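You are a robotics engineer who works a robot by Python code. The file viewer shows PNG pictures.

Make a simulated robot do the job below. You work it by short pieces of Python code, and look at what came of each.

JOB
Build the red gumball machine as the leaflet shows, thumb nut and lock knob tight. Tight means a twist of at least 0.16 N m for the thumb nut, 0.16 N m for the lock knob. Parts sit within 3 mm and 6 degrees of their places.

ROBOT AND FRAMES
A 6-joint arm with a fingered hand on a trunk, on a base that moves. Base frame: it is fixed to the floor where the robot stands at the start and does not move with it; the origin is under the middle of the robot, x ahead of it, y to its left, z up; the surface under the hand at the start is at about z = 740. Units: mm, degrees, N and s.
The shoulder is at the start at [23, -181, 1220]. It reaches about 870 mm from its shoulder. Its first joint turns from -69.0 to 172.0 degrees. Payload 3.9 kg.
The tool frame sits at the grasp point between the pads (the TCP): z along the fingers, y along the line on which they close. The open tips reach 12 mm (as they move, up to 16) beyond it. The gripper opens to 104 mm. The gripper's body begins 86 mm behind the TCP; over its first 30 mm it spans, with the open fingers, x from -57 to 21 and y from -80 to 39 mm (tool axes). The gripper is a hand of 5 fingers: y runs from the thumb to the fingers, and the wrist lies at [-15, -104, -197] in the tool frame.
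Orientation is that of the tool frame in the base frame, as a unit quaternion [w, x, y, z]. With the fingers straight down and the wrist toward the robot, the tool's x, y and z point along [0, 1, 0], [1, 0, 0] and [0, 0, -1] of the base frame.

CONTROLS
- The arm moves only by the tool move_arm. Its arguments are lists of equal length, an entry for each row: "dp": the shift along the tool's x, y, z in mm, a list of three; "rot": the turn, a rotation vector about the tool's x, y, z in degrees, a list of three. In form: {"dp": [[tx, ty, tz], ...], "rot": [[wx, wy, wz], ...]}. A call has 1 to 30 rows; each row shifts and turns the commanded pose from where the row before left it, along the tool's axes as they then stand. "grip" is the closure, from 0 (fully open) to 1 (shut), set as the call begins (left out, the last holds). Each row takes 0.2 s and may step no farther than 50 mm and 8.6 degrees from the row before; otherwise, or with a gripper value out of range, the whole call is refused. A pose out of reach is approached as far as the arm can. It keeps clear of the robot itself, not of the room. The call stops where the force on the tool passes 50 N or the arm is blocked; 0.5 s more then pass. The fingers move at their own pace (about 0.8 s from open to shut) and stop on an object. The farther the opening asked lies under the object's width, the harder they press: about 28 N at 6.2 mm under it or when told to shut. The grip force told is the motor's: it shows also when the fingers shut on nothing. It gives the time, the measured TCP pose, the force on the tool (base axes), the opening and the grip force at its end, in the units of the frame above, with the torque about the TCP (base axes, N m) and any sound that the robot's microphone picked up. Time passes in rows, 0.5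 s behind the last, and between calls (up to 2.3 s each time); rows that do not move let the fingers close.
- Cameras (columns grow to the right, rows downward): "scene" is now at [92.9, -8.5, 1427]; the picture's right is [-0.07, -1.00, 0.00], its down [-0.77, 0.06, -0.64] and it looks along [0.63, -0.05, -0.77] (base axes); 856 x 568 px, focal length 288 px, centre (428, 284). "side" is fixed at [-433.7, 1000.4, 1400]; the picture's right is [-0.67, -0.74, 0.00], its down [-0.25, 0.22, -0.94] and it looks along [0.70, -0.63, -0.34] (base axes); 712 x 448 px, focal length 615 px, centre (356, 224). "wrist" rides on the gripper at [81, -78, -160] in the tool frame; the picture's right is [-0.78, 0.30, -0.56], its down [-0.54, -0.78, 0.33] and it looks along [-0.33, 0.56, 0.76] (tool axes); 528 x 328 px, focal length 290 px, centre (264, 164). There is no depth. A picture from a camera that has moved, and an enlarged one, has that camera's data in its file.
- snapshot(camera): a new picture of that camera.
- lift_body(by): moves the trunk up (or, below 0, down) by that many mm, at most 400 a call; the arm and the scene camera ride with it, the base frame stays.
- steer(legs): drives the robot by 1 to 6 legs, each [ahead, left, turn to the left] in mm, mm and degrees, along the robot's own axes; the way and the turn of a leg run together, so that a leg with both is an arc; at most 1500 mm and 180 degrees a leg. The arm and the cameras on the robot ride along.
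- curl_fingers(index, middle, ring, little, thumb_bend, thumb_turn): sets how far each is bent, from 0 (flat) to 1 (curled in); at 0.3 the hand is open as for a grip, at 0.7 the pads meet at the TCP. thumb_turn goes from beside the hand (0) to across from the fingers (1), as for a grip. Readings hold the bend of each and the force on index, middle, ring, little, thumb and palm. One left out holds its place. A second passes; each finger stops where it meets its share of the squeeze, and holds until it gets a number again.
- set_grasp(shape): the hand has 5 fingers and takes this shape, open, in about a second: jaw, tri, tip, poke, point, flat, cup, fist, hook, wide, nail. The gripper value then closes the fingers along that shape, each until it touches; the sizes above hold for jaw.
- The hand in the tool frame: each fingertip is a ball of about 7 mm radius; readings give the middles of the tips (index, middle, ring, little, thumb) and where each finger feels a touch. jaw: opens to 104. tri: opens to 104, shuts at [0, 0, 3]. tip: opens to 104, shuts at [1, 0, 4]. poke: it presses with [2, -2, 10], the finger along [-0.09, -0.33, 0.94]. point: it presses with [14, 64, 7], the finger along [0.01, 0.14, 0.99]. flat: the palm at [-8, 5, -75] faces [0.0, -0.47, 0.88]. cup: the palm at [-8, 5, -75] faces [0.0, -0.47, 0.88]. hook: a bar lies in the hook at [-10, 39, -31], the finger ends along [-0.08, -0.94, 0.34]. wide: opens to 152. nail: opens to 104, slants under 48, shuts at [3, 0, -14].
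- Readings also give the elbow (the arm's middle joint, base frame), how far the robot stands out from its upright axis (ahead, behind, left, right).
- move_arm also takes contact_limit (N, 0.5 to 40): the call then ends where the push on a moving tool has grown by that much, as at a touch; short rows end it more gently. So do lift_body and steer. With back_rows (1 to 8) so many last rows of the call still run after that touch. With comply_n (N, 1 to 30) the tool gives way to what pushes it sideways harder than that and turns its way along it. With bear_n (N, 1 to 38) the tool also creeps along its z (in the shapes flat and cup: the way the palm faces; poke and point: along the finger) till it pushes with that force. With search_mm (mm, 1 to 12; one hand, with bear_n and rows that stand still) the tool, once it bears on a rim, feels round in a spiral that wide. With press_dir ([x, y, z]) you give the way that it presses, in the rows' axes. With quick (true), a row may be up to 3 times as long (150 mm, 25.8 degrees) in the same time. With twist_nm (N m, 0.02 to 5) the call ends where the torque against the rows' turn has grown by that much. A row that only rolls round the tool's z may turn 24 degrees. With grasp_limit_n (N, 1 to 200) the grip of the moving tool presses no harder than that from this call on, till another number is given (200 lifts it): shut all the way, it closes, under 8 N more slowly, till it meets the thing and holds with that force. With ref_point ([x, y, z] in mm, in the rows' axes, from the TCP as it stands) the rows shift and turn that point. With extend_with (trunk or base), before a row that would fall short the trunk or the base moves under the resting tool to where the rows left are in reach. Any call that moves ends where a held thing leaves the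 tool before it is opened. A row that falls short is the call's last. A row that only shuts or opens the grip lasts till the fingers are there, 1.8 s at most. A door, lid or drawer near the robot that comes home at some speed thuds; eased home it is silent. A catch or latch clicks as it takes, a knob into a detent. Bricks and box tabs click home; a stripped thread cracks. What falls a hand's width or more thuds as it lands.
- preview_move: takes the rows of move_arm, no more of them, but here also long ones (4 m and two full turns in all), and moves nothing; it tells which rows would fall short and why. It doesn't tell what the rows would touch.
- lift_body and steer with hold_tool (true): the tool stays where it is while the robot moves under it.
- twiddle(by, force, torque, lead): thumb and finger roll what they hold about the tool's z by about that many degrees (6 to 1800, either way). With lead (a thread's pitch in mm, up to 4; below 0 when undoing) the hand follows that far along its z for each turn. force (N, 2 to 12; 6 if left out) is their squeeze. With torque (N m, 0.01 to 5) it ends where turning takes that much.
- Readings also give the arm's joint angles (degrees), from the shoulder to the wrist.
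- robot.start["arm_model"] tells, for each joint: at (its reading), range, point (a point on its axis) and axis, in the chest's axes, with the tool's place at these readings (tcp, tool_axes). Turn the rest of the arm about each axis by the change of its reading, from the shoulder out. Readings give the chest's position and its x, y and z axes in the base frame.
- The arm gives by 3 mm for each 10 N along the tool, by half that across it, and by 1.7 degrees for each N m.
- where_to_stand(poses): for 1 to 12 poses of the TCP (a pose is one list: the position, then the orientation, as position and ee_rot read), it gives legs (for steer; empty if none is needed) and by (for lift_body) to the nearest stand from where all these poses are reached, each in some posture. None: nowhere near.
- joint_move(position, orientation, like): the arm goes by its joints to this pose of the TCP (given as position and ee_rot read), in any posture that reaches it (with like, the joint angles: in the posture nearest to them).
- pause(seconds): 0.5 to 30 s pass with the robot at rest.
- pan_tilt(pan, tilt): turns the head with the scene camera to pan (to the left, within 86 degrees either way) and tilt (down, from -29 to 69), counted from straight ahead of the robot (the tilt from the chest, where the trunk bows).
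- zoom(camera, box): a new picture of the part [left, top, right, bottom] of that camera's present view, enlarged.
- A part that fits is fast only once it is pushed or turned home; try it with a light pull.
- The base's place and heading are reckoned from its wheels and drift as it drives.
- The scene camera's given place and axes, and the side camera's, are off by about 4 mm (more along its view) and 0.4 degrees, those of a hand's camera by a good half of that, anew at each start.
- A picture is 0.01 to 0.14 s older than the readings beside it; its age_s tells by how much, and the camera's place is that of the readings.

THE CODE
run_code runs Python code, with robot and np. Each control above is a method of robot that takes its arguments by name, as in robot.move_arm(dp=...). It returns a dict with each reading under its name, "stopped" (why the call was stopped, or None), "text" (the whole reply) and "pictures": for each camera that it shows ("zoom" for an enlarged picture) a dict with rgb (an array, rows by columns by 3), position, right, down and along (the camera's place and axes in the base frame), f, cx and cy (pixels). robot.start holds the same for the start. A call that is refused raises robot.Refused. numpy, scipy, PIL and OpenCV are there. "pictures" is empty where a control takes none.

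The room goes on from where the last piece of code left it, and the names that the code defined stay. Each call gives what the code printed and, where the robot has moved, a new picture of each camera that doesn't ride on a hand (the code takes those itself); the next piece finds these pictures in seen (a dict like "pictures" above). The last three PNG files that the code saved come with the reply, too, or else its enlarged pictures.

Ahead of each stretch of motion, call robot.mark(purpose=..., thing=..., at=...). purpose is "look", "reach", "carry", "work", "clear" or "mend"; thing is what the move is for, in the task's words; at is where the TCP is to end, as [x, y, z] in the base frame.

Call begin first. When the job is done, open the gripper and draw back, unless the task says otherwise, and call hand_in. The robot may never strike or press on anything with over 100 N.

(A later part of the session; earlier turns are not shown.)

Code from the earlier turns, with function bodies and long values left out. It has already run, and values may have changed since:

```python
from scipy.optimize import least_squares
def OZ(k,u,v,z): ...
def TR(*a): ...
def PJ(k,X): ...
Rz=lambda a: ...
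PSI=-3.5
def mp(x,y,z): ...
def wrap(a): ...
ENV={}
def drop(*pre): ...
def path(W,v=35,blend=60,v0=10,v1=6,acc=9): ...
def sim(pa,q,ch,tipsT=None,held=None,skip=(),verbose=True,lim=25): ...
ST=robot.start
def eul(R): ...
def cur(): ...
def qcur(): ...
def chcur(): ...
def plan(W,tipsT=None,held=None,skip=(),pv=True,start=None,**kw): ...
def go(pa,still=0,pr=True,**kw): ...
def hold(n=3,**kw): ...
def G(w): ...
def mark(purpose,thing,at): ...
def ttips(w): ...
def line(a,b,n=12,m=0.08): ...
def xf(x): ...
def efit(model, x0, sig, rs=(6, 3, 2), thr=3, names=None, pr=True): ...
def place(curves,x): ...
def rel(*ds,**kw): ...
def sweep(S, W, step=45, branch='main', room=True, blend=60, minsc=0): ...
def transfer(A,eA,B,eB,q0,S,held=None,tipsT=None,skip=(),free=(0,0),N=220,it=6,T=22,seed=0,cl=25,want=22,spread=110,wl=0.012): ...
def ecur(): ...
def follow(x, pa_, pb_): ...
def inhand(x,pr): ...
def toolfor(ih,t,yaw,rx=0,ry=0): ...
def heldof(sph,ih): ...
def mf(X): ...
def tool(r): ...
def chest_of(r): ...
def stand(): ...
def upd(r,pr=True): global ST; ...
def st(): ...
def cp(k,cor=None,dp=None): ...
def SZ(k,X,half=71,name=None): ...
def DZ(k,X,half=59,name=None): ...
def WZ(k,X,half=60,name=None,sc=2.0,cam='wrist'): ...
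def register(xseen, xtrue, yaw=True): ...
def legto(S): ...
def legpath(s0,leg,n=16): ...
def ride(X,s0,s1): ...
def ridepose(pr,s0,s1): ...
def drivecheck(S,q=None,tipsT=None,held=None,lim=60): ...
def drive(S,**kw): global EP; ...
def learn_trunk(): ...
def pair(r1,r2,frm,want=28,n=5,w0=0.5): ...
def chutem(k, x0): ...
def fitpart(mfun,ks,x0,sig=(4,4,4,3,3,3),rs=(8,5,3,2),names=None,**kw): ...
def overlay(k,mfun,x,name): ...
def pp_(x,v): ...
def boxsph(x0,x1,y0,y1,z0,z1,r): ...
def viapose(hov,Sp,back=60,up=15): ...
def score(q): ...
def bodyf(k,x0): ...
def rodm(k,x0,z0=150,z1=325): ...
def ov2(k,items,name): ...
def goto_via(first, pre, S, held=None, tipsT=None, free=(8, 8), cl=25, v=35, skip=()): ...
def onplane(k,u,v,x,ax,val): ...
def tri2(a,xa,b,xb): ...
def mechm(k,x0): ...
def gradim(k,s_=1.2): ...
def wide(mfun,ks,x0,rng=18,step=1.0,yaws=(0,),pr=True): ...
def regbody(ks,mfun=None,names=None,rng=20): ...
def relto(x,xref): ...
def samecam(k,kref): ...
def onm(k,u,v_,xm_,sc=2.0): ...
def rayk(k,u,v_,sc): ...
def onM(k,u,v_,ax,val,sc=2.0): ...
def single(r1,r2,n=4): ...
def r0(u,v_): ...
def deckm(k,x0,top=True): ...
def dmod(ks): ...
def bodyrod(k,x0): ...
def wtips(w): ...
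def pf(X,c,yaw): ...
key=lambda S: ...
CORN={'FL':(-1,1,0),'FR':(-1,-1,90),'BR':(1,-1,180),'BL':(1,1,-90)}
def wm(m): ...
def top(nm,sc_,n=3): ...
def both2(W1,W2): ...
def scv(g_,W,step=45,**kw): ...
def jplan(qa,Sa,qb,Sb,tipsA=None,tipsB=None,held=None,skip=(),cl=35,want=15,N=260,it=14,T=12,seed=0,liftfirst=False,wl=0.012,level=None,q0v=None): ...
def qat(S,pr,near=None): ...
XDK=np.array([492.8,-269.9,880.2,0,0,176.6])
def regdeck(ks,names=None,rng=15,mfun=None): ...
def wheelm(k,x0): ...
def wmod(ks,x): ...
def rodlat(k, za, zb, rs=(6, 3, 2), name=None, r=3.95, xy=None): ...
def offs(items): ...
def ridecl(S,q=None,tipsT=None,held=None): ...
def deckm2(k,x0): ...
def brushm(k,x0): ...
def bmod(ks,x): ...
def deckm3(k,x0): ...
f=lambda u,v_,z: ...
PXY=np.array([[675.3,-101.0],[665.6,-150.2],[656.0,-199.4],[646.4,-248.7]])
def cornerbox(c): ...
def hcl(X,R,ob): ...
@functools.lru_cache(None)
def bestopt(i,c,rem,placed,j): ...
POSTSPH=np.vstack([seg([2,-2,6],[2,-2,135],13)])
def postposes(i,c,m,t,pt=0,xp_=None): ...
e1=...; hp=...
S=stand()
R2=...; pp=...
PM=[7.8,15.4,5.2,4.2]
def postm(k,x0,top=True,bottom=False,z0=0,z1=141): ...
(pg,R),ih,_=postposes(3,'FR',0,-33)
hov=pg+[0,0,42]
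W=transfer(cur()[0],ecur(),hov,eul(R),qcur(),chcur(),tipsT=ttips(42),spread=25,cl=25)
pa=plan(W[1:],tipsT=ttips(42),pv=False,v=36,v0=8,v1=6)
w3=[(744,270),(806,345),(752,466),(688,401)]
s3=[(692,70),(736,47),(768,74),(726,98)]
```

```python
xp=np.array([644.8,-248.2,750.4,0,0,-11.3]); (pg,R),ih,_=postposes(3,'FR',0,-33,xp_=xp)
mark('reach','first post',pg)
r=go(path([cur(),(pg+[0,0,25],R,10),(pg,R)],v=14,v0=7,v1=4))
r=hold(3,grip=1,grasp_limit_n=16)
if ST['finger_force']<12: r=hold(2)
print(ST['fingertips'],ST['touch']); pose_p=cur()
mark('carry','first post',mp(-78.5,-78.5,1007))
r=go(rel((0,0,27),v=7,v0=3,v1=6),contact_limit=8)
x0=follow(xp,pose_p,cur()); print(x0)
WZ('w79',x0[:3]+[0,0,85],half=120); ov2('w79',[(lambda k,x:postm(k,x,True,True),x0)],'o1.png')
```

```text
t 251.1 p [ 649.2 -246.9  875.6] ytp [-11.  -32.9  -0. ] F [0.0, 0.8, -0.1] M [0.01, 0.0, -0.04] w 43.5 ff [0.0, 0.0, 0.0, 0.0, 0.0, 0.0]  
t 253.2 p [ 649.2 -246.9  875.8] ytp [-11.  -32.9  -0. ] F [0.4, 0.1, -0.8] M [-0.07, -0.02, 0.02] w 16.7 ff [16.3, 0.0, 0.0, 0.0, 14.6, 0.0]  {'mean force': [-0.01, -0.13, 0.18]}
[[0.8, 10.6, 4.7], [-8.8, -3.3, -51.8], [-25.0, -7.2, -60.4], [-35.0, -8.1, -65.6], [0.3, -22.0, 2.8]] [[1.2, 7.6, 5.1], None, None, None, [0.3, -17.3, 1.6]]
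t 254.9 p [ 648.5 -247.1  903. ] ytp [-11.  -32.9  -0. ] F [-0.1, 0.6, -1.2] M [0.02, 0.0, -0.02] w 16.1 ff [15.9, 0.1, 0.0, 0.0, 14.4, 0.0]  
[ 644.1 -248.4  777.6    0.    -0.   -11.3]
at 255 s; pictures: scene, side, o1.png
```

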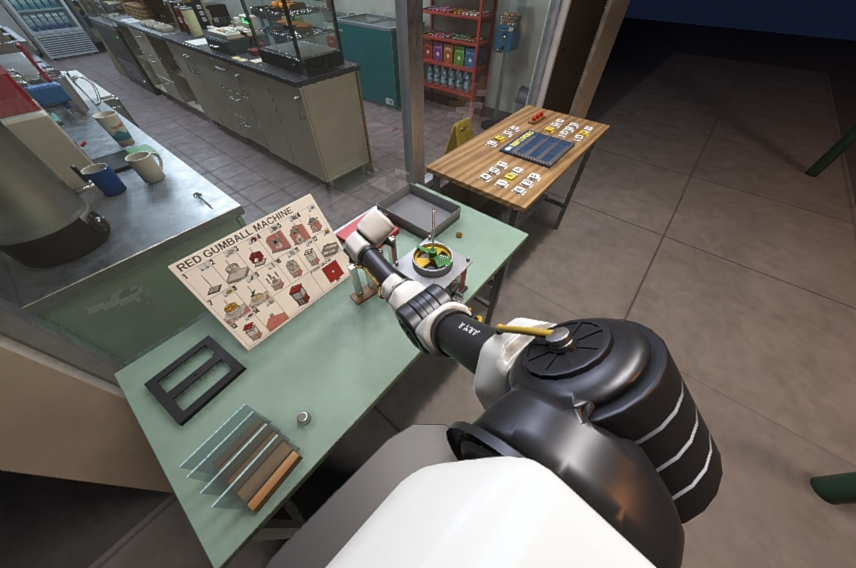

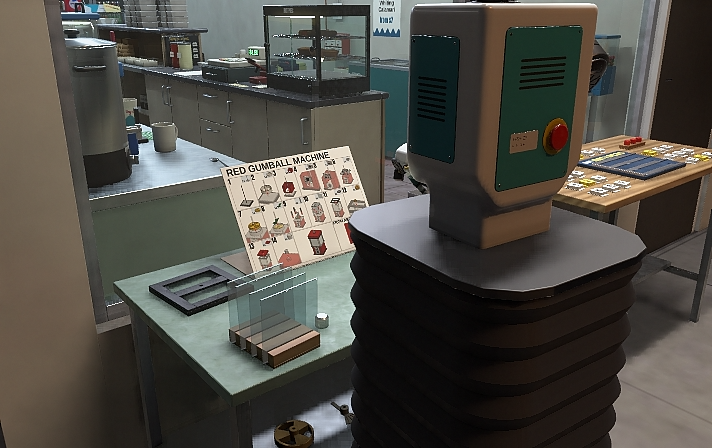

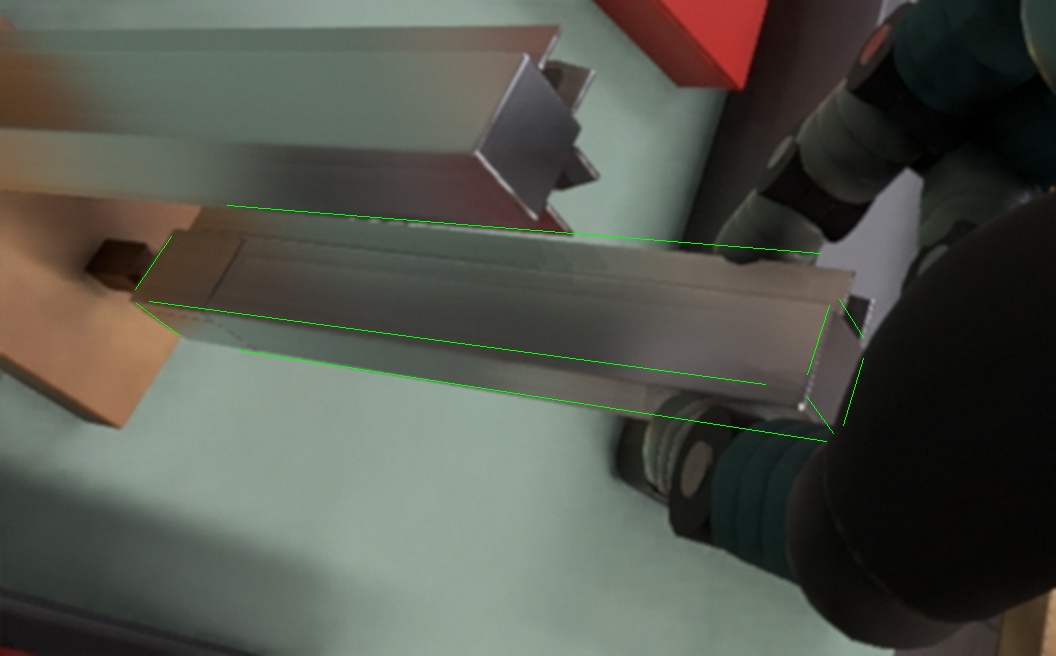

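```python
PM[:]=[7.7,15.3,5.1,4.2]
postf=lambda k,x:postm(k,x,True,True)
def postpnp(k,obs,x0,sig=(3,3,1,3,3,3)):
    # obs: [(point in the post's frame,(u,v) as shown)]
    def res(x):
        t,R=xf(x); return np.r_[np.concatenate([(PJ(k,t+R@np.array(X,float))-np.array(u))/2.0 for X,u in obs]),(x-x0)/np.array(sig)]
    so=least_squares(res,np.array(x0,float)); print('pnp',so.x,'res',np.round(so.fun[:-6]*2,0)); return so.x
h=7.7
x1=postpnp('w79',[((-h,h,0),(131,299)),((h,h,0),(174,231)),((-h,-h,0),(180,338)),((-h,h,141),(802,407)),((h,h,141),(838,303)),((15.3,4.7,141),(853,271)),((-h,-h,141),(836,428))],x0)
x1=fitpart(postf,['w79'],x1,(1,1,.5,1,1,2),rs=(3,2),names={'w79':'o1.png'})
xp=x1.copy(); pose_p=cur(); ih=inhand(xp,pose_p); hp=heldof(POSTSPH,ih); drop('post3')
pp,R2=toolfor(ih,mp(-78.5,-78.5,905),PSI+90); e1=eul(R2); print(pp,e1)
W=transfer(cur()[0],ecur(),pp+[0,0,14],e1,qcur(),chcur(),held=hp,cl=30,spread=80,wl=0.02,want=16,skip=('prack',),it=8)
pa=plan(W[1:]+[(pp,R2)],held=hp,pv=False,v=36,v0=8,v1=5,acc=8); print(pa[0].round().T)
```

```text
Traceback (most recent call last):
  File "code186", line 9, in <module>
    x1=postpnp('w79',[((-h,h,0),(131,299)),((h,h,0),(174,231)),((-h,-h,0),(180,338)),((-h,h,141),(802,407)),((h,h,141),(838,303)),((15.3,4.7,141),(853,271)),((-h,-h,141),(836,428))],x0)
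  File "code186", line 7, in postpnp
    so=least_squares(res,np.array(x0,float)); print('pnp',so.x,'res',np.round(so.fun[:-6]*2,0)); return so.x
  File "code186", line 6, in res
    t,R=xf(x); return np.r_[np.concatenate([(PJ(k,t+R@np.array(X,float))-np.array(u))/2.0 for X,u in obs]),(x-x0)/np.array(sig)]
                      ~~~~~^^^^^^^^^^^^^^^^^^^^^^^^^^^^^^^^^^^^^^^^^^^^^^^^^^^^^^^^^^^^^^^^^^^^^^^^^^^^^^^^^^^^^^^^^^^^^^^^^^^^^
ValueError: all the input arrays must have same number of dimensions, but the array at index 0 has 2 dimension(s) and the array at index 1 has 1 dimension(s)
at 255 s; pictures: none, as the robot has not moved
```

```python
def postpnp(k,obs,x0,sig=(3,3,1,3,3,3)):
    def res(x):
        t,R=xf(x); return np.r_[np.concatenate([(np.ravel(PJ(k,t+R@np.array(X,float)))-np.array(u))/2.0 for X,u in obs]),(x-x0)/np.array(sig)]
    so=least_squares(res,np.array(x0,float)); print('pnp',so.x,'res',np.round(so.fun[:-6]*2,0)); return so.x
x1=postpnp('w79',[((-h,h,0),(131,299)),((h,h,0),(174,231)),((-h,-h,0),(180,338)),((-h,h,141),(802,407)),((h,h,141),(838,303)),((15.3,4.7,141),(853,271)),((-h,-h,141),(836,428))],x0)
x2=fitpart(postf,['w79'],x1,(1,1,.5,1,1,2),rs=(3,2),names={'w79':'o1.png'})
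xp=x1.copy(); pose_p=cur(); ih=inhand(xp,pose_p); hp=heldof(POSTSPH,ih); drop('post3')
pp,R2=toolfor(ih,mp(-78.5,-78.5,905),PSI+90); e1=eul(R2); print(pp,e1)
W=transfer(cur()[0],ecur(),pp+[0,0,14],e1,qcur(),chcur(),held=hp,cl=30,spread=80,wl=0.02,want=16,skip=('prack',),it=8)
pa=plan(W[1:]+[(pp,R2)],held=hp,pv=False,v=36,v0=8,v1=5,acc=8); print(pa[0].round().T)
```

```text
pnp [ 644.72 -250.11  774.21    2.46    0.18   -7.43] res [-2.  2. -3. -1.  5. -2.  4. -7. -4. -0. -1. -4.  3. 12.]
fit [ 643.98 -248.26  777.04    1.04   -0.5    -8.93] sd [0.09 0.36 0.48 0.28 0.11 0.39] n 61 inl 0.82
[ 400.93 -340.81 1033.55] [ 82.95 -35.32   0.6 ]
transfer: margin 14 clear 28 len 678 end [  12.   76.   63.  121.  -85. -129.]
rows 19 err 0.0 dq 10 |q6| 46 self 80 marg [79. 36. 42. 43. 29. 42.] end [  13.   74.   62.  120.  -85. -130.] {'arm': {}, 'hand': {'post2': 24.4}, 'held': {'prack': 17.1, 'body': 23.0, 'deck': 18.0, 'deckpeg2': -0.0}}
[[ 649.  649.  651.  651.  649.  644.  636.  626.  613.  599.  582.  563.  542.  518.  492.  463.  435.  413.  401.  401.]
 [-247. -251. -256. -265. -275. -286. -297. -307. -316. -326. -334. -341. -347. -352. -354. -353. -349. -344. -341. -341.]
 [ 903.  911.  925.  944.  966.  986. 1005. 1021. 1036. 1049. 1060. 1068. 1074. 1077. 1076. 1072. 1063. 1053. 1042. 1034.]]
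at 255 s; pictures: o1.png
```

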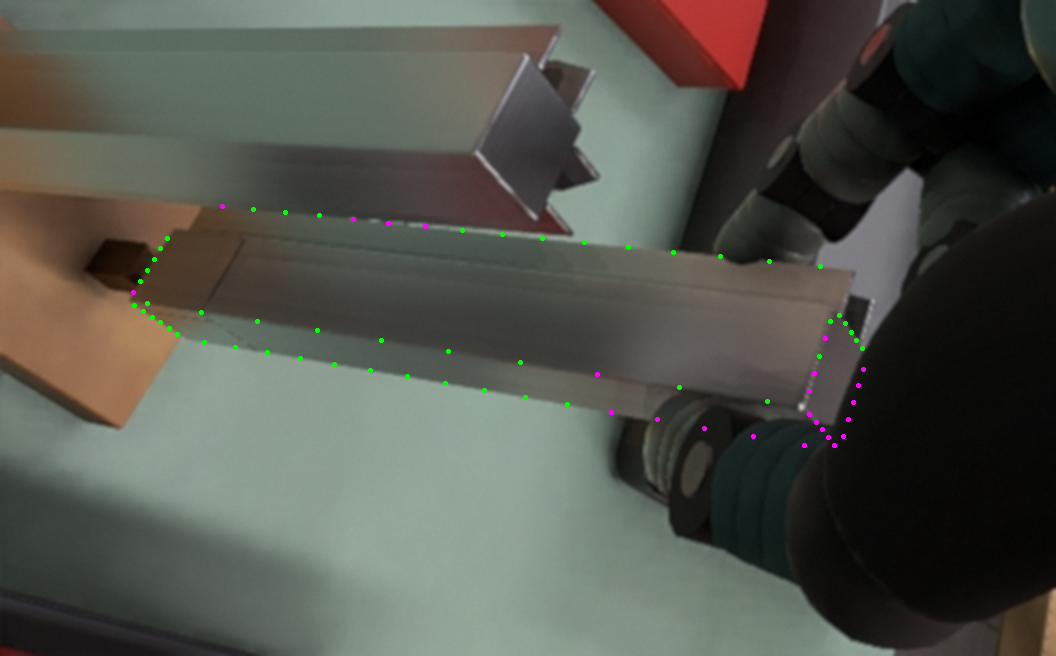

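```python
xp=x2.copy(); ih=inhand(xp,pose_p); hp=heldof(POSTSPH,ih)
pp,R2=toolfor(ih,mp(-78.5,-78.5,906),PSI+90); e1=eul(R2); print(pp,e1)
W=transfer(cur()[0],ecur(),pp+[0,0,14],e1,qcur(),chcur(),held=hp,cl=30,spread=80,wl=0.02,want=16,skip=('prack',),it=8)
pa=plan(W[1:]+[(pp,R2)],held=hp,pv=False,v=36,v0=8,v1=5,acc=8)
r=go(pa)
x0=follow(xp,pose_p,cur()); print(x0)
WZ('w80',x0[:3]+[0,0,60],half=130); SZ('s80',x0[:3]+[0,0,50],half=34); WZ('w81',x0[:3]+[0,0,-8],half=45,name='w81.png')
ov2('w80',[(postf,x0),(deckm2,XDK)],'o1.png'); ov2('s80',[(postf,x0),(deckm2,XDK)],'o2.png')
```

```text
[ 405.71 -338.31 1031.87] [ 84.43 -34.05  -0.34]
transfer: margin 17 clear 28 len 677 end [  17.   73.   63.  116.  -89. -128.]
rows 20 err 0.0 dq 9 |q6| 46 self 80 marg [83. 36. 42. 49. 26. 43.] end [  17.   72.   62.  114.  -89. -129.] {'arm': {}, 'hand': {'post2': 24.4}, 'held': {'post2': 23.9, 'prack': 20.0, 'body': 24.0, 'deck': 19.0, 'deckpeg2': 1.0}}
t 259.3 p [ 406.3 -337.1 1032.7] ytp [ 83.8 -34.4  -0.4] F [0.4, 0.2, -1.2] M [0.0, 0.05, 0.01] w 16.2 ff [16.1, 0.0, 0.0, 0.1, 14.4, 0.0]  
[ 410.97 -342.48  906.86   -0.05   -0.33   85.86]
at 259 s; pictures: scene, side, w81.png, o1.png, o2.png
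```

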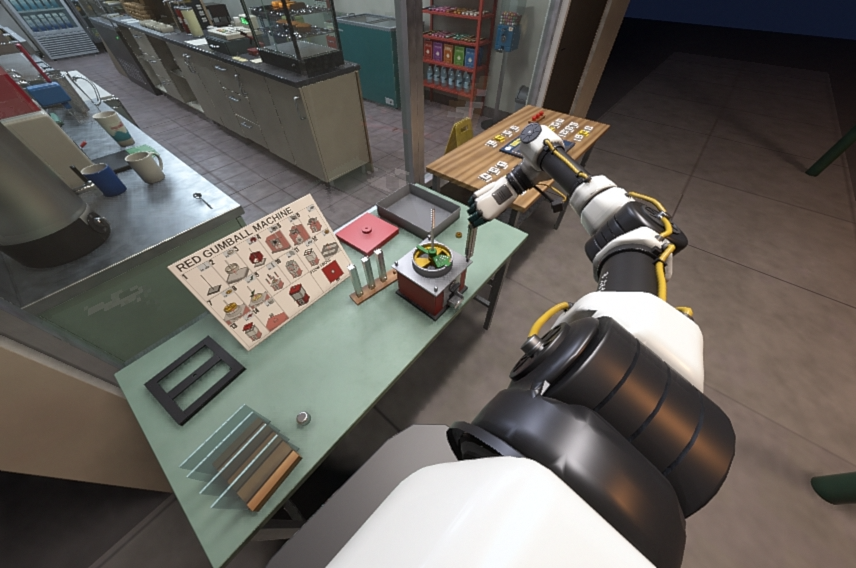

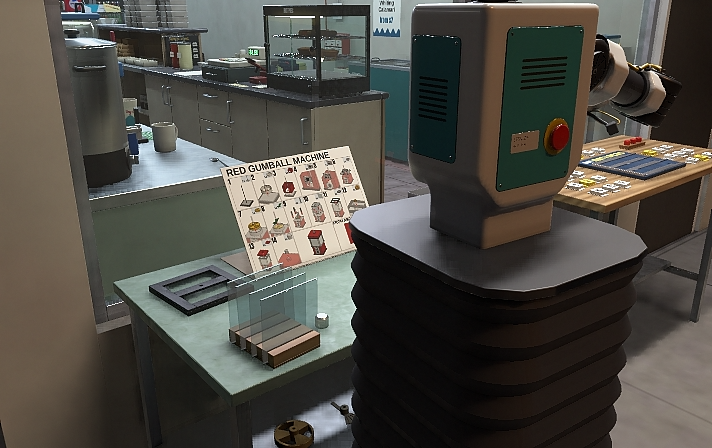

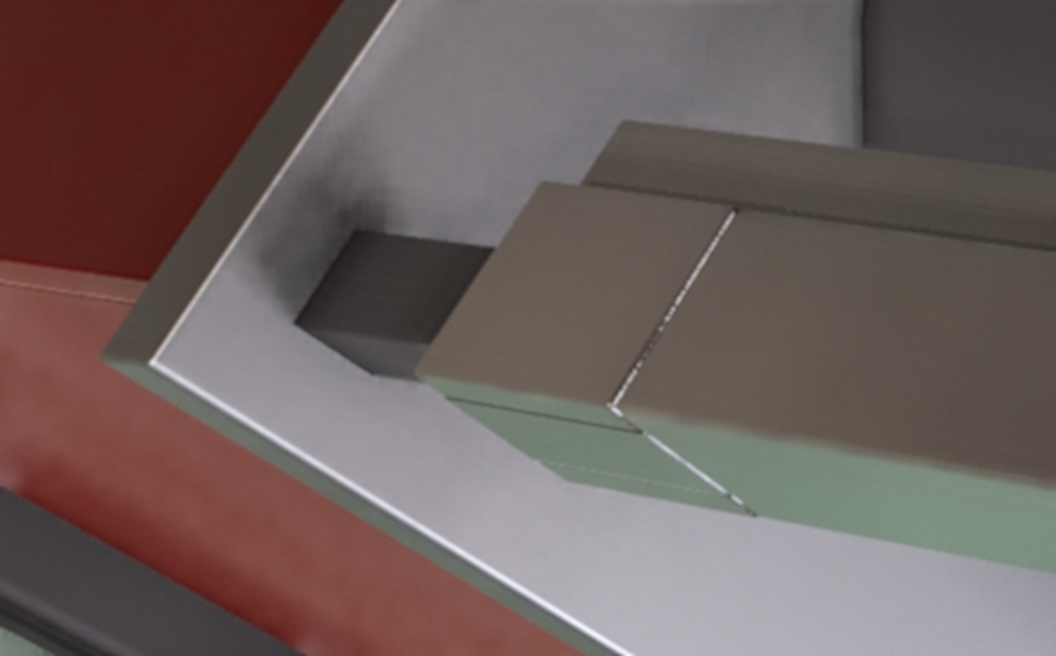

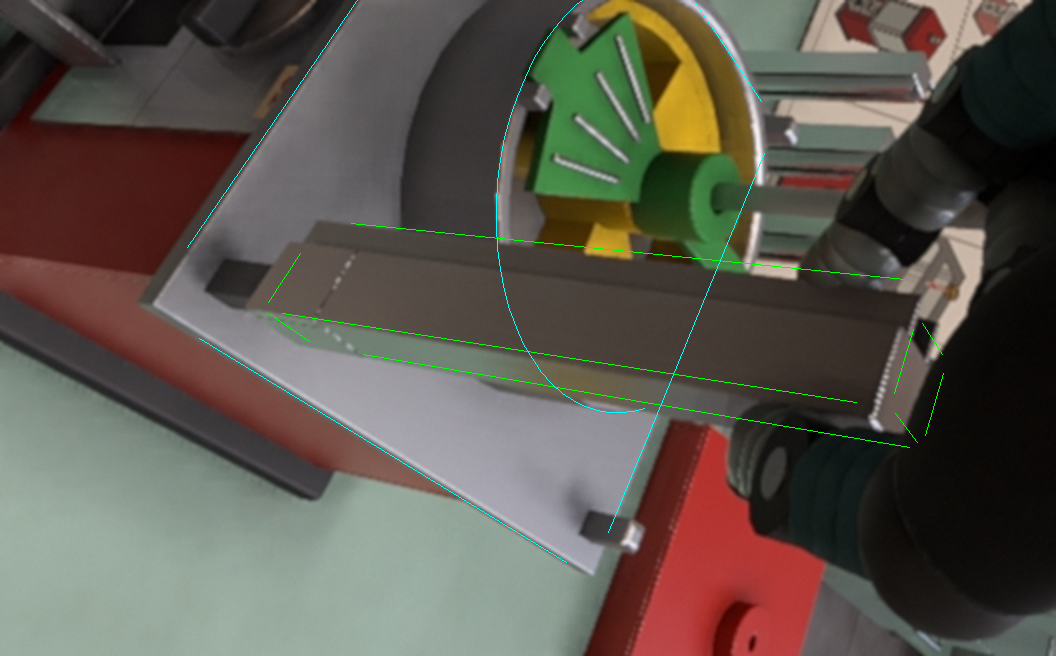

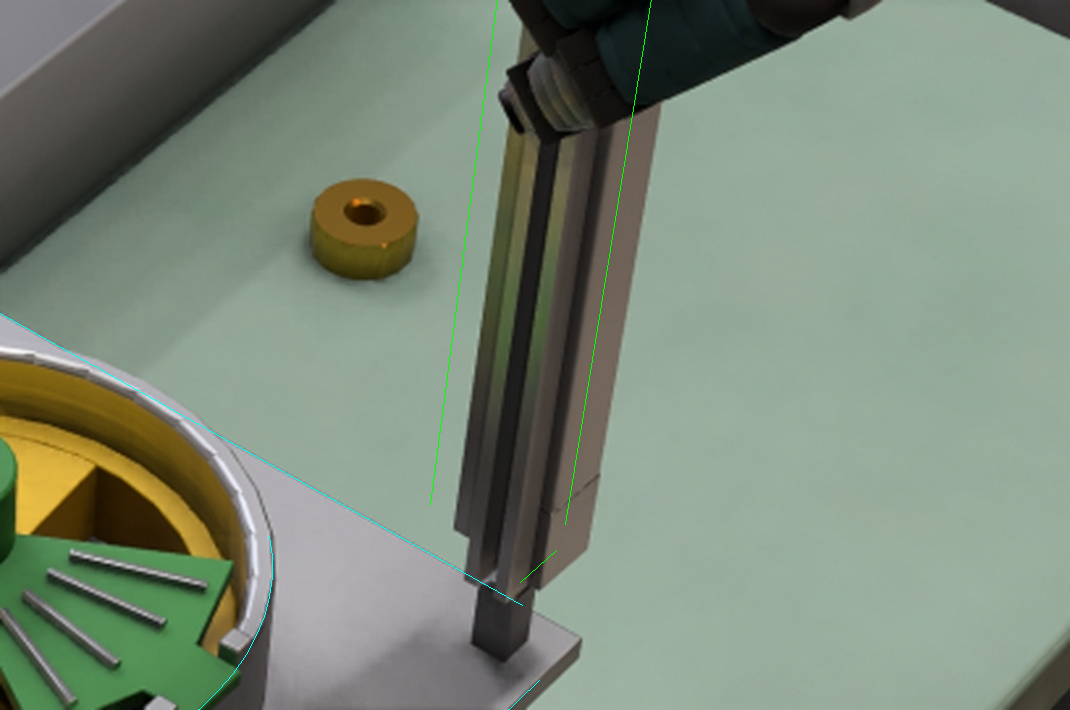

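```python
def mpnp(obs,x0,sig=(4,4,4,3,3,3),sh=None,pr=True):
    # obs: (pic, point in the part's frame, (u,v) as shown); sh: per-camera shift added to the part
    sh=sh or {}
    def res(x):
        t,R=xf(x); return np.r_[np.concatenate([(np.ravel(PJ(k,t+R@np.array(X,float)+sh.get(k[0],0)))-np.array(u))/2.5 for k,X,u in obs]),(x-x0)/np.array(sig)]
    so=least_squares(res,np.array(x0,float),loss='soft_l1')
    if pr: print('pnp',so.x,'res',np.round(so.fun[:-6]*2.5,0))
    return so.x
print('wrist peg',[mf(OZ('w81',*u,880.2)).round(1)[:2] for u in [(295,323),(356,231),(374,375),(152,362)]])
print('scene peg',[mf(OZ('s80',*u,880.2)).round(1)[:2] for u in [(504,661),(473,643),(528,638),(581,638)]])
x1=mpnp([('w81',(-h,h,0),(417,372)),('w81',(h,h,0),(543,181)),('w81',(-h,-h,0),(568,481)),('w80',(-h,h,141),(874,422)),('w80',(15.3,4.7,141),(920,295)),('s80',(h,h,0),(540,590)),('s80',(-h,h,0),(588,549))],x0); print(mf(x1[:3]))
x2=fitpart(postf,['w80','w81','s80'],x1,(1,1,1,1,1,2),rs=(5,3,2),names={'w80':'o1.png','s80':'o2.png'}); print(mf(x2[:3]))
```

```text
wrist peg [array([-81.2, -81.2]), array([-81.2, -73.2]), array([-73.1, -81.2]), array([-89.1, -88.8])]
scene peg [array([-81.7, -75. ]), array([-74.1, -75.1]), array([-81.6, -83.4]), array([-89.6, -90.2])]
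pnp [ 406.48 -343.98  907.89    1.18   -0.88   85.22] res [-2. -0.  0.  2.  0. -2. -1.  0.  6. -1. -1. -1. -2. -1.]
[-81.69 -79.08 907.89]
fit [ 406.65 -344.11  907.1     0.88   -0.1    84.79] sd [0.08 0.04 0.1  0.04 0.07 0.25] n 114 inl 0.70
[-81.51 -79.2  907.1 ]
at 259 s; pictures: o1.png, o2.png
```

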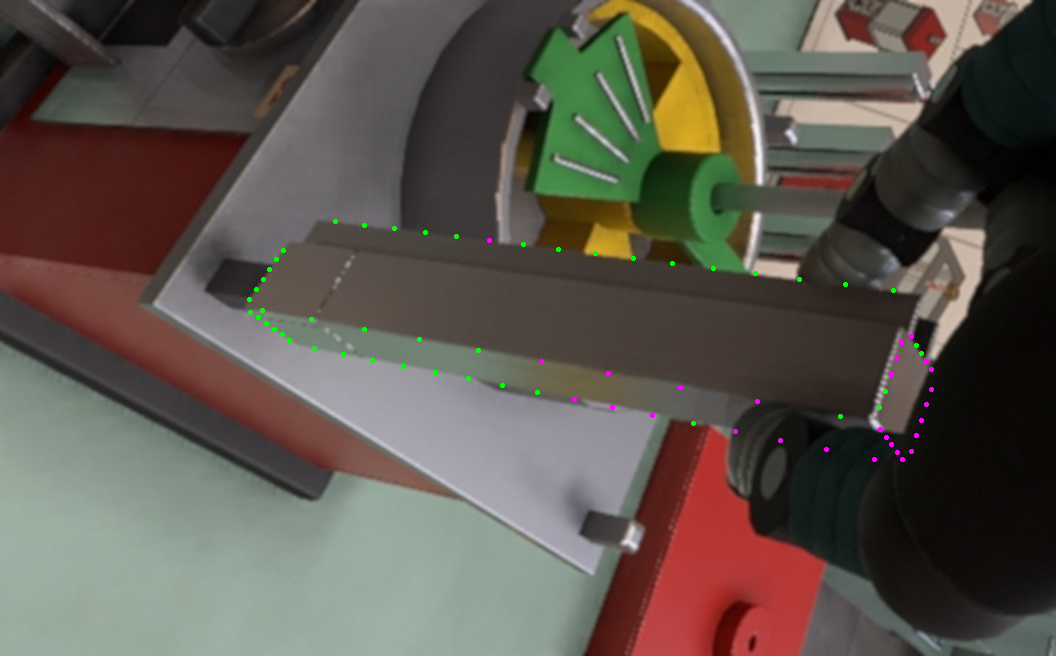

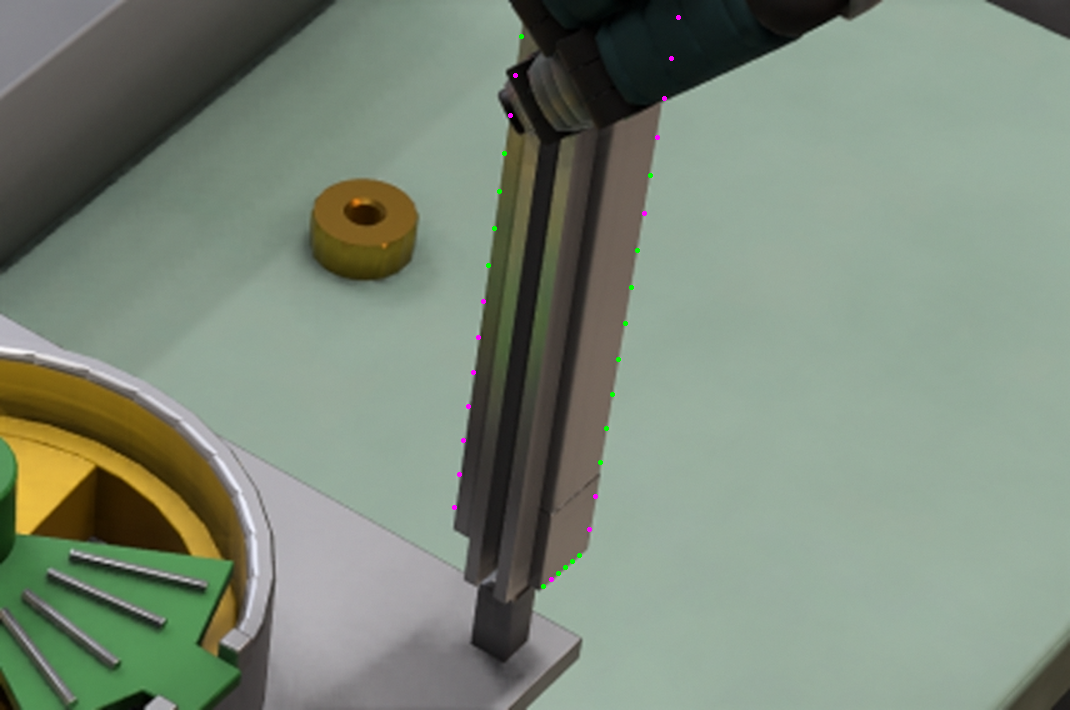

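```python
PG=78.2
def pegm(c):
    a,b,_=CORN[c]; cx,cy=-a*PG,-b*PG   # in the deck's own frame (x to the front)
    def f(k,x0):
        t,R=xf(x0); cam=R.T@(cp(k)['position']-t); L=[]; sx,sy=np.sign(cx),np.sign(cy)
        L+=[line([sx*90,sy*90,0],[sx*90,sy*20,0],10,.04),line([sx*90,sy*90,0],[sx*20,sy*90,0],10,.04)]
        for n in ([1,0],[-1,0],[0,1],[0,-1]):
            n=np.array(n,float); tn=np.array([-n[1],n[0]]); m_=np.array([cx,cy])+4*n
            if (cam[:2]-m_)@n>25: L.append(line([*(m_-4*tn),0],[*(m_+4*tn),0],5,.15))
        return L
    return f
def camshift(k,c,rs=(12,7,4,3),name=None):
    x=fitpart(pegm(c),[k],XDK,(2,2,.01,.001,.001,.001),rs=rs,pr=False,names={k:name} if name else None); return x[:3]-XDK[:3]
def relfit(mfun,ks,x0,sh,sig=(2,2,2,2,2,2),rs=(5,3,2),names=None):
    cv={k:mfun(k,x0) for k in ks}
    return efit(lambda x:{k:place(cv[k],x+np.r_[sh[k[0]],0,0,0]) for k in ks},x0,sig,rs=rs,names=names)
sh={'w':camshift('w81','FR',name='o1.png'),'s':camshift('s80','FR',rs=(6,4,3,2),name='o2.png')}; print(sh)
x3=relfit(postf,['w80','w81','s80'],x2-np.r_[(sh['w']+sh['s'])/2,0,0,0],sh,rs=(6,4,3,2)); print(mf(x3[:3]))
```

```text
{'w': array([ 0.75,  0.9 , -0.  ]), 's': array([ 0.1,  0.2, -0. ])}
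fit [ 406.53 -344.81  906.35    0.78    0.07   85.31] sd [0.06 0.04 0.08 0.04 0.05 0.21] n 117 inl 0.88
[-81.58 -79.91 906.35]
at 259 s; pictures: o1.png, o2.png
```

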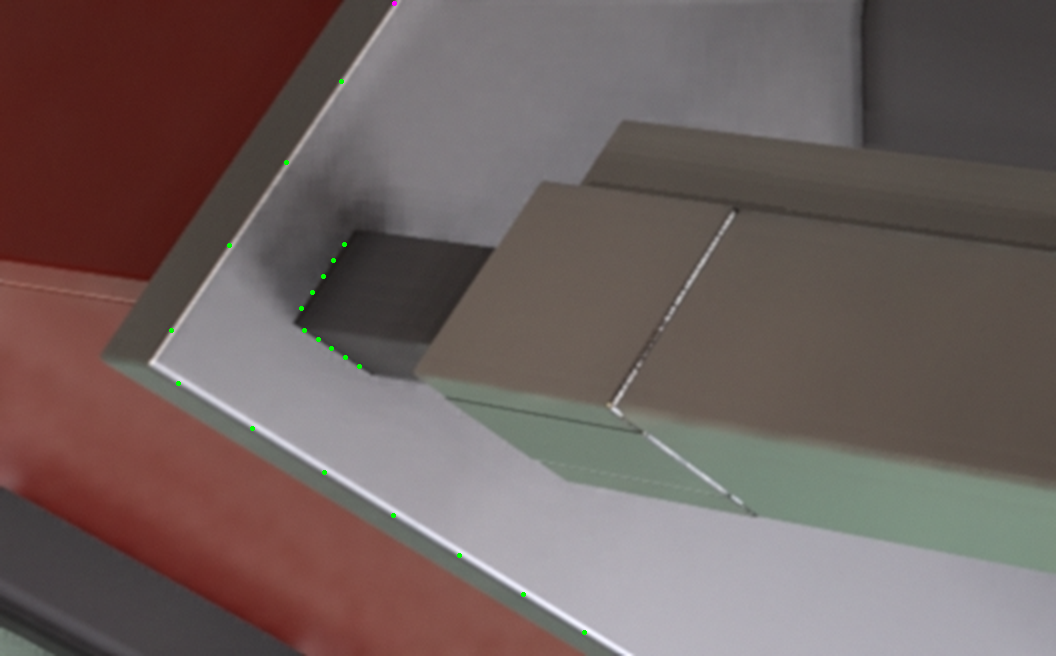

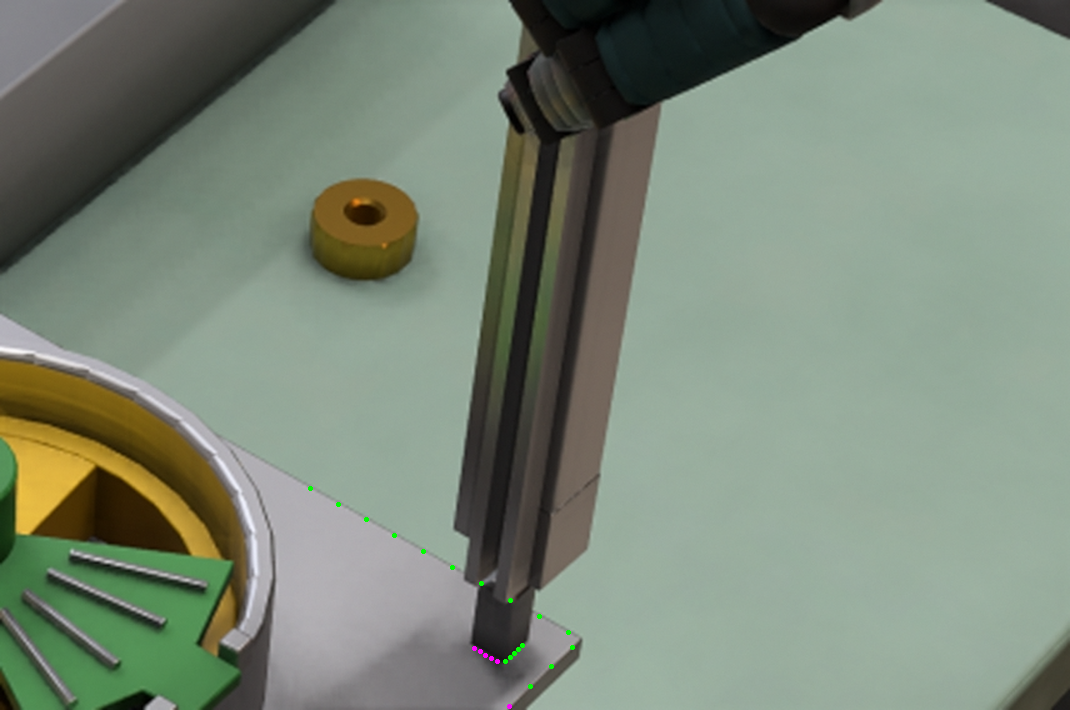

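```python
def seat(x,tgt,yaw,z1,z2,v=4,cl=5,**kw):
    ih=inhand(x,cur()); p1,R1=toolfor(ih,[*tgt[:2],z1],yaw); p2,_=toolfor(ih,[*tgt[:2],z2],yaw); print('shift',(p1-cur()[0]).round(1))
    pr=cur(); r=go(path([pr,(p1,R1,1),(p2,R1)],v=v,v0=3,v1=3,acc=2),contact_limit=cl,**kw); x0=follow(x,pr,cur()); print('now',mf(x0[:3]),x0[3:]); return x0
def ctr(c): a,b,_=CORN[c]; return XDK[:3]+Rz(XDK[5]-180)@[a*PG,b*PG,0]
x0=seat(x3,ctr('FR'),86.6,902.5,876.5)
WZ('w82',x0[:3]+[0,0,15],half=60,name='w82.png')
```

```text
shift [ 3.2  3.2 -4. ]
t 261.0 p [ 409.6 -334.4 1022.8] ytp [ 85.4 -34.5  -1.1] F [0.4, -0.6, -0.6] M [-0.03, 0.0, 0.01] w 16.3 ff [16.0, 0.1, 0.0, 0.1, 14.3, 0.0] STOP:stopped in row 6: the force on the tool changed by as much as was asked; the commanded pose now lies on the ro 
now [-77.98 -78.58 896.56] [ 0.05  0.02 86.89]
at 261 s; pictures: scene, side, w82.png
```

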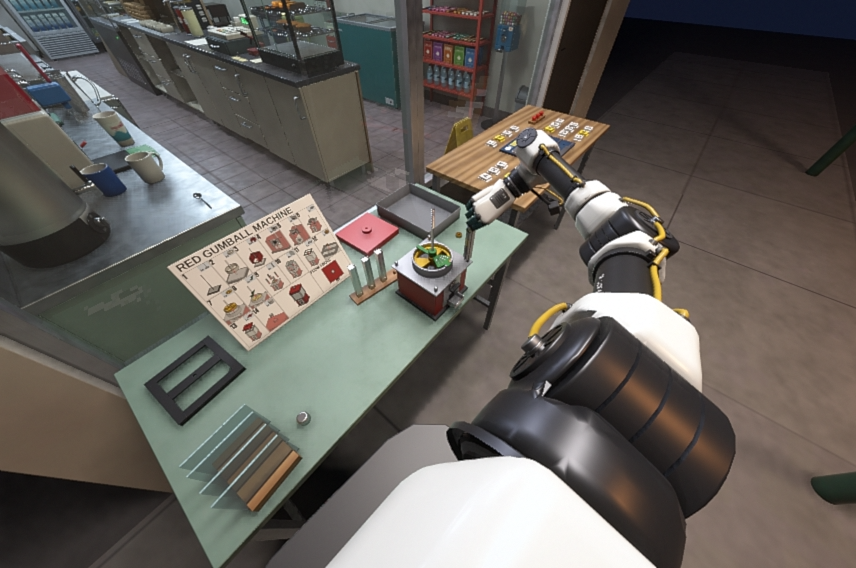

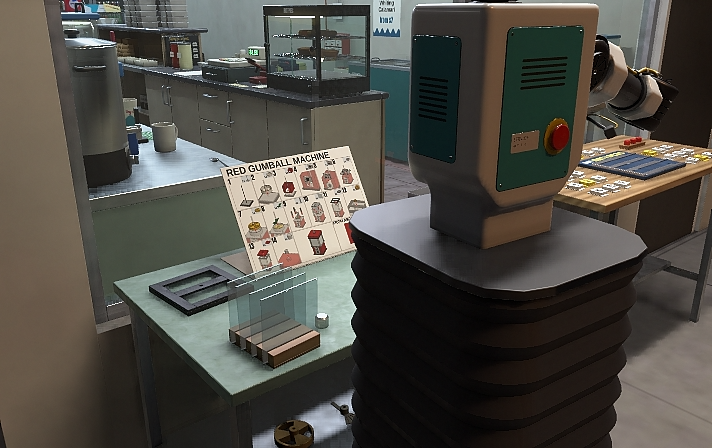

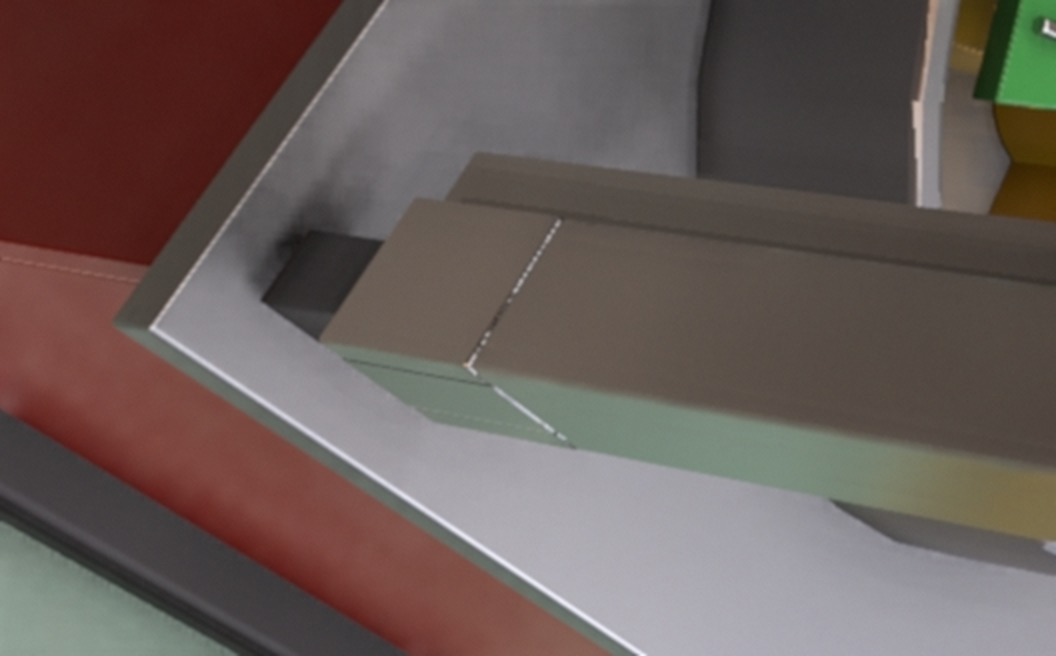

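```python
def seepost(c,x0,n,names=None):
    WZ('w%da'%n,x0[:3]+[0,0,60],half=130); SZ('s%d'%n,x0[:3]+[0,0,50],half=34); WZ('w%db'%n,x0[:3]+[0,0,-2],half=50)
    sh={'w':camshift('w%db'%n,c),'s':camshift('s%d'%n,c,rs=(6,4,3,2))}; print(sh)
    x=relfit(postf,['w%da'%n,'w%db'%n,'s%d'%n],x0,sh,rs=(10,6,4,3,2),names=names); print('off peg',(Rz(-PSI)@(x[:3]-ctr(c))).round(2)); return x
x3=seepost('FR',x0,83,names={'w83b':'o1.png','s83':'o2.png'})
```

```text
{'w': array([ 0.09,  0.22, -0.  ]), 's': array([ 0.03, -0.24,  0.  ])}
fit [ 410.43 -344.02  896.33   -0.07   -0.12   86.38] sd [0.07 0.04 0.1  0.04 0.07 0.25] n 117 inl 0.90
off peg [ 0.38 -0.67 16.13]
at 261 s; pictures: o1.png, o2.png
```

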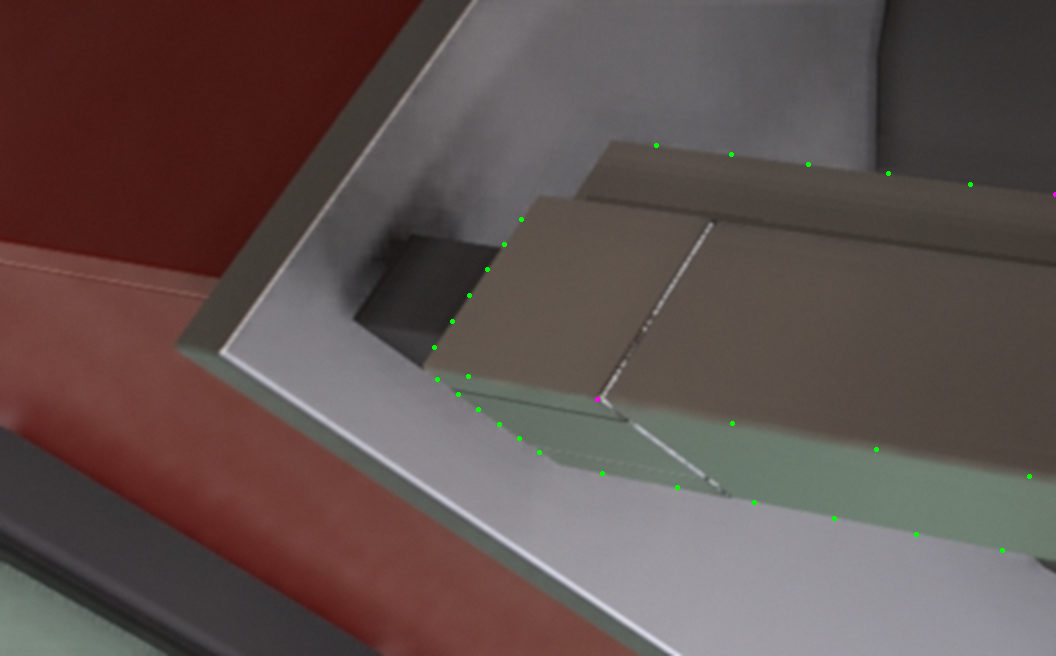

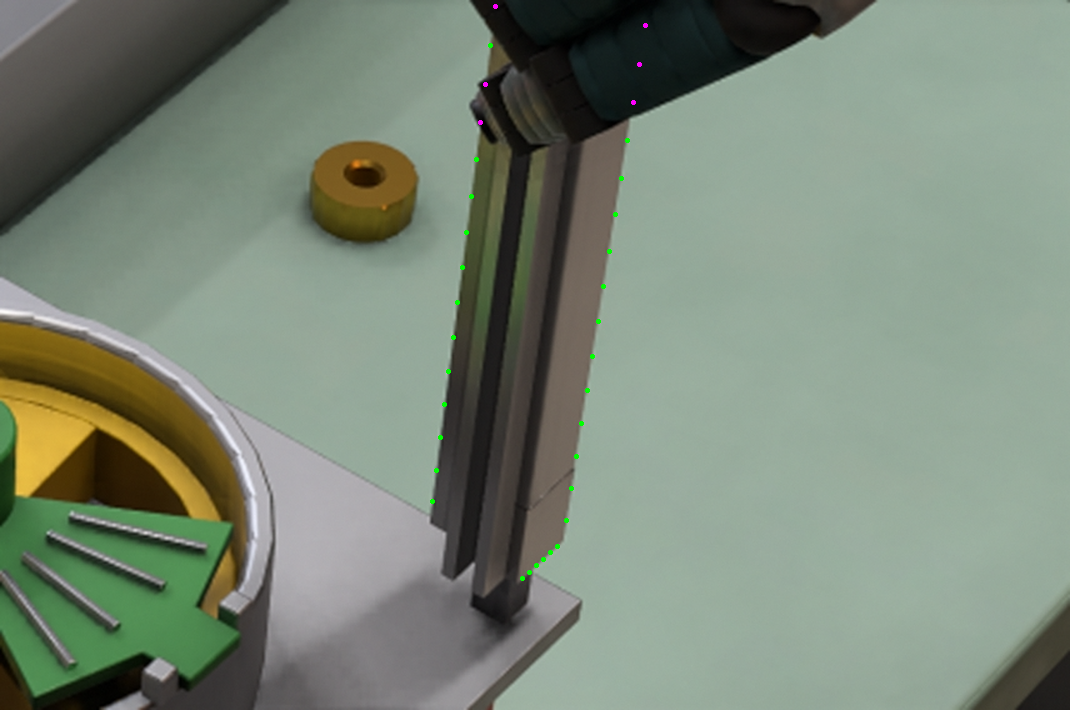

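```python
x0=seat(x3,ctr('FR'),86.6,896.6,876.5,cl=6)
```

```text
shift [-0.1  0.5  0.3]
t 262.8 p [ 407.2 -334.8 1006. ] ytp [ 85.8 -34.4  -1.5] F [-0.9, -1.3, 3.4] M [-0.01, 0.0, 0.0] w 16.5 ff [17.5, 0.0, 0.0, 0.1, 15.9, 0.1]  
now [-80.33 -80.28 879.6 ] [-0.45  0.04 86.86]
at 263 s; pictures: scene, side
```

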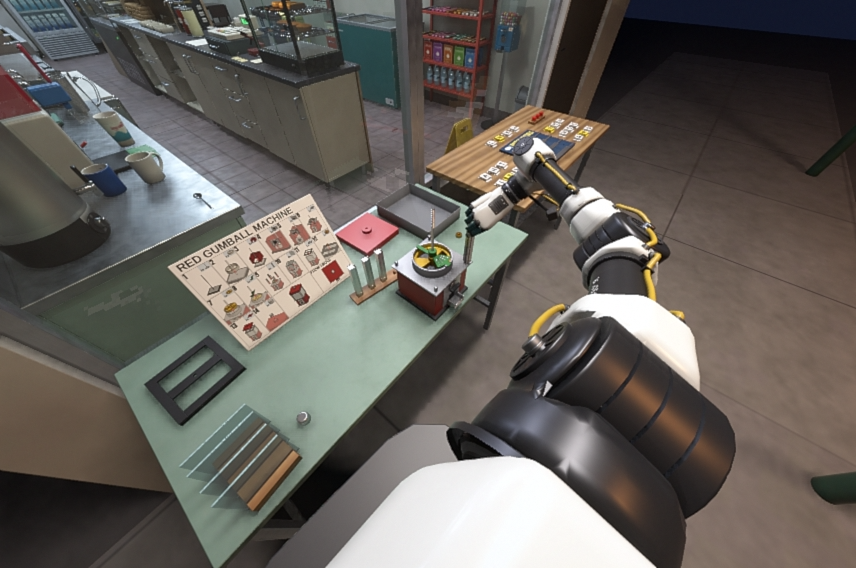

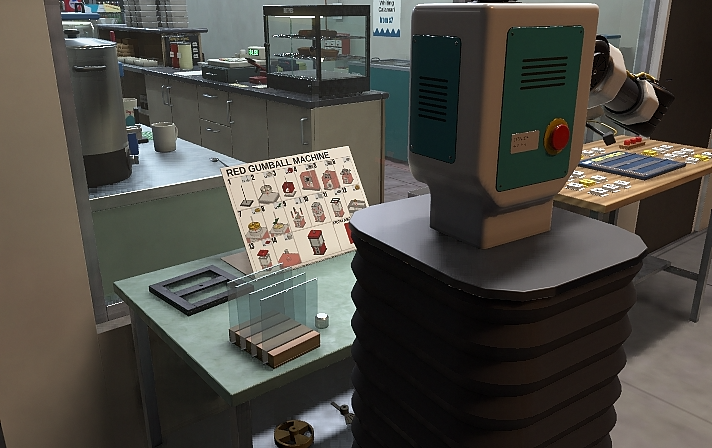

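```python
WZ('w84',ctr('FR')+[0,0,15],half=55,name='w84.png')
ENV['cpostFR']=cornerbox('FR')
def nextpost(i,c,m,t,xy,dyaw,lastname,newname,S=None,seed=0):
    x=np.r_[xy,750.4,0,0,-11.3]; (pg,R),ih,_=postposes(i,c,m,t,xp_=x); p0,R0=cur(); A=p0+[0,0,34]
    qa=sim(path([cur(),(A,R0)]),qcur(),chcur(),verbose=False)['q']; e0=eul(R0); e1=eul(R); e1[0]=e0[0]+wrap(e1[0]-e0[0]-dyaw)+dyaw
    W=transfer(A,e0,pg+[0,0,42],e1,qa,chcur(),tipsT=ttips(42),free=(8,6),cl=28,spread=80,wl=0.02,want=16,it=8,seed=seed)
    pa=plan([(A,R0,14)]+W[1:],tipsT=ttips(42),pv=False,v=40,v0=7,v1=6,acc=8); print(pa[0][::2].round().T); return pa,pg
pa,pg=nextpost(2,'FL',0,-35,[654.6,-199.0],-90,'','')
```

```text
transfer: margin 18 clear 19 len 698 end [ 40.   8.  50. -28. -52.  -2.]
rows 19 err 0.0 dq 11 |q6| 52 self 56 marg [82. 31. 48. 50. 26. 40.] end [ 40.   8.  50. -28. -52.  -2.] {'arm': {}, 'hand': {'post2': 19.5, 'cpostFR': 4.5}}
[[ 407.  409.  452.  508.  556.  593.  618.  637.  650.  658.]
 [-335. -336. -356. -363. -341. -299. -255. -222. -205. -199.]
 [1006. 1035. 1060. 1073. 1067. 1043. 1007.  971.  940.  922.]]
at 263 s; pictures: w84.png
```

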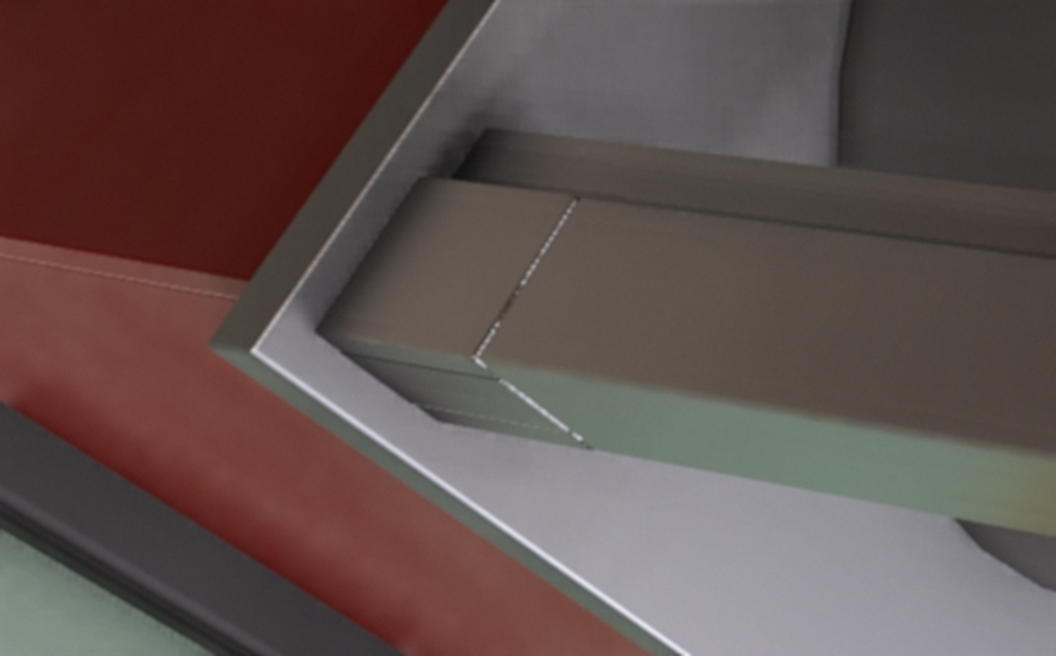

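```python
mark('clear','first post',cur()[0]+[0,0,34])
r=hold(1,grip=G(42))
mark('reach','second post',pg)
r=go(pa)
WZ('w85',[654.6,-199,880],half=50,name='w85.png')
```

```text
t 265.6 p [ 407.8 -333.3 1005.6] ytp [ 85.7 -34.4  -1.4] F [-0.1, 0.3, 0.2] M [0.04, 0.03, 0.0] w 41.8 ff [0.0, 0.0, 0.1, 0.0, 0.0, 0.1]  {'mean force': [-0.01, -0.37, 0.33]}
t 270.1 p [ 661.9 -196.3  916.1] ytp [-11.7 -34.8   0. ] F [0.6, 0.7, 0.9] M [0.03, -0.01, 0.0] w 41.8 ff [0.0, 0.1, 0.0, 0.0, 0.0, 0.0]
at 270 s; pictures: scene, side, w85.png
```

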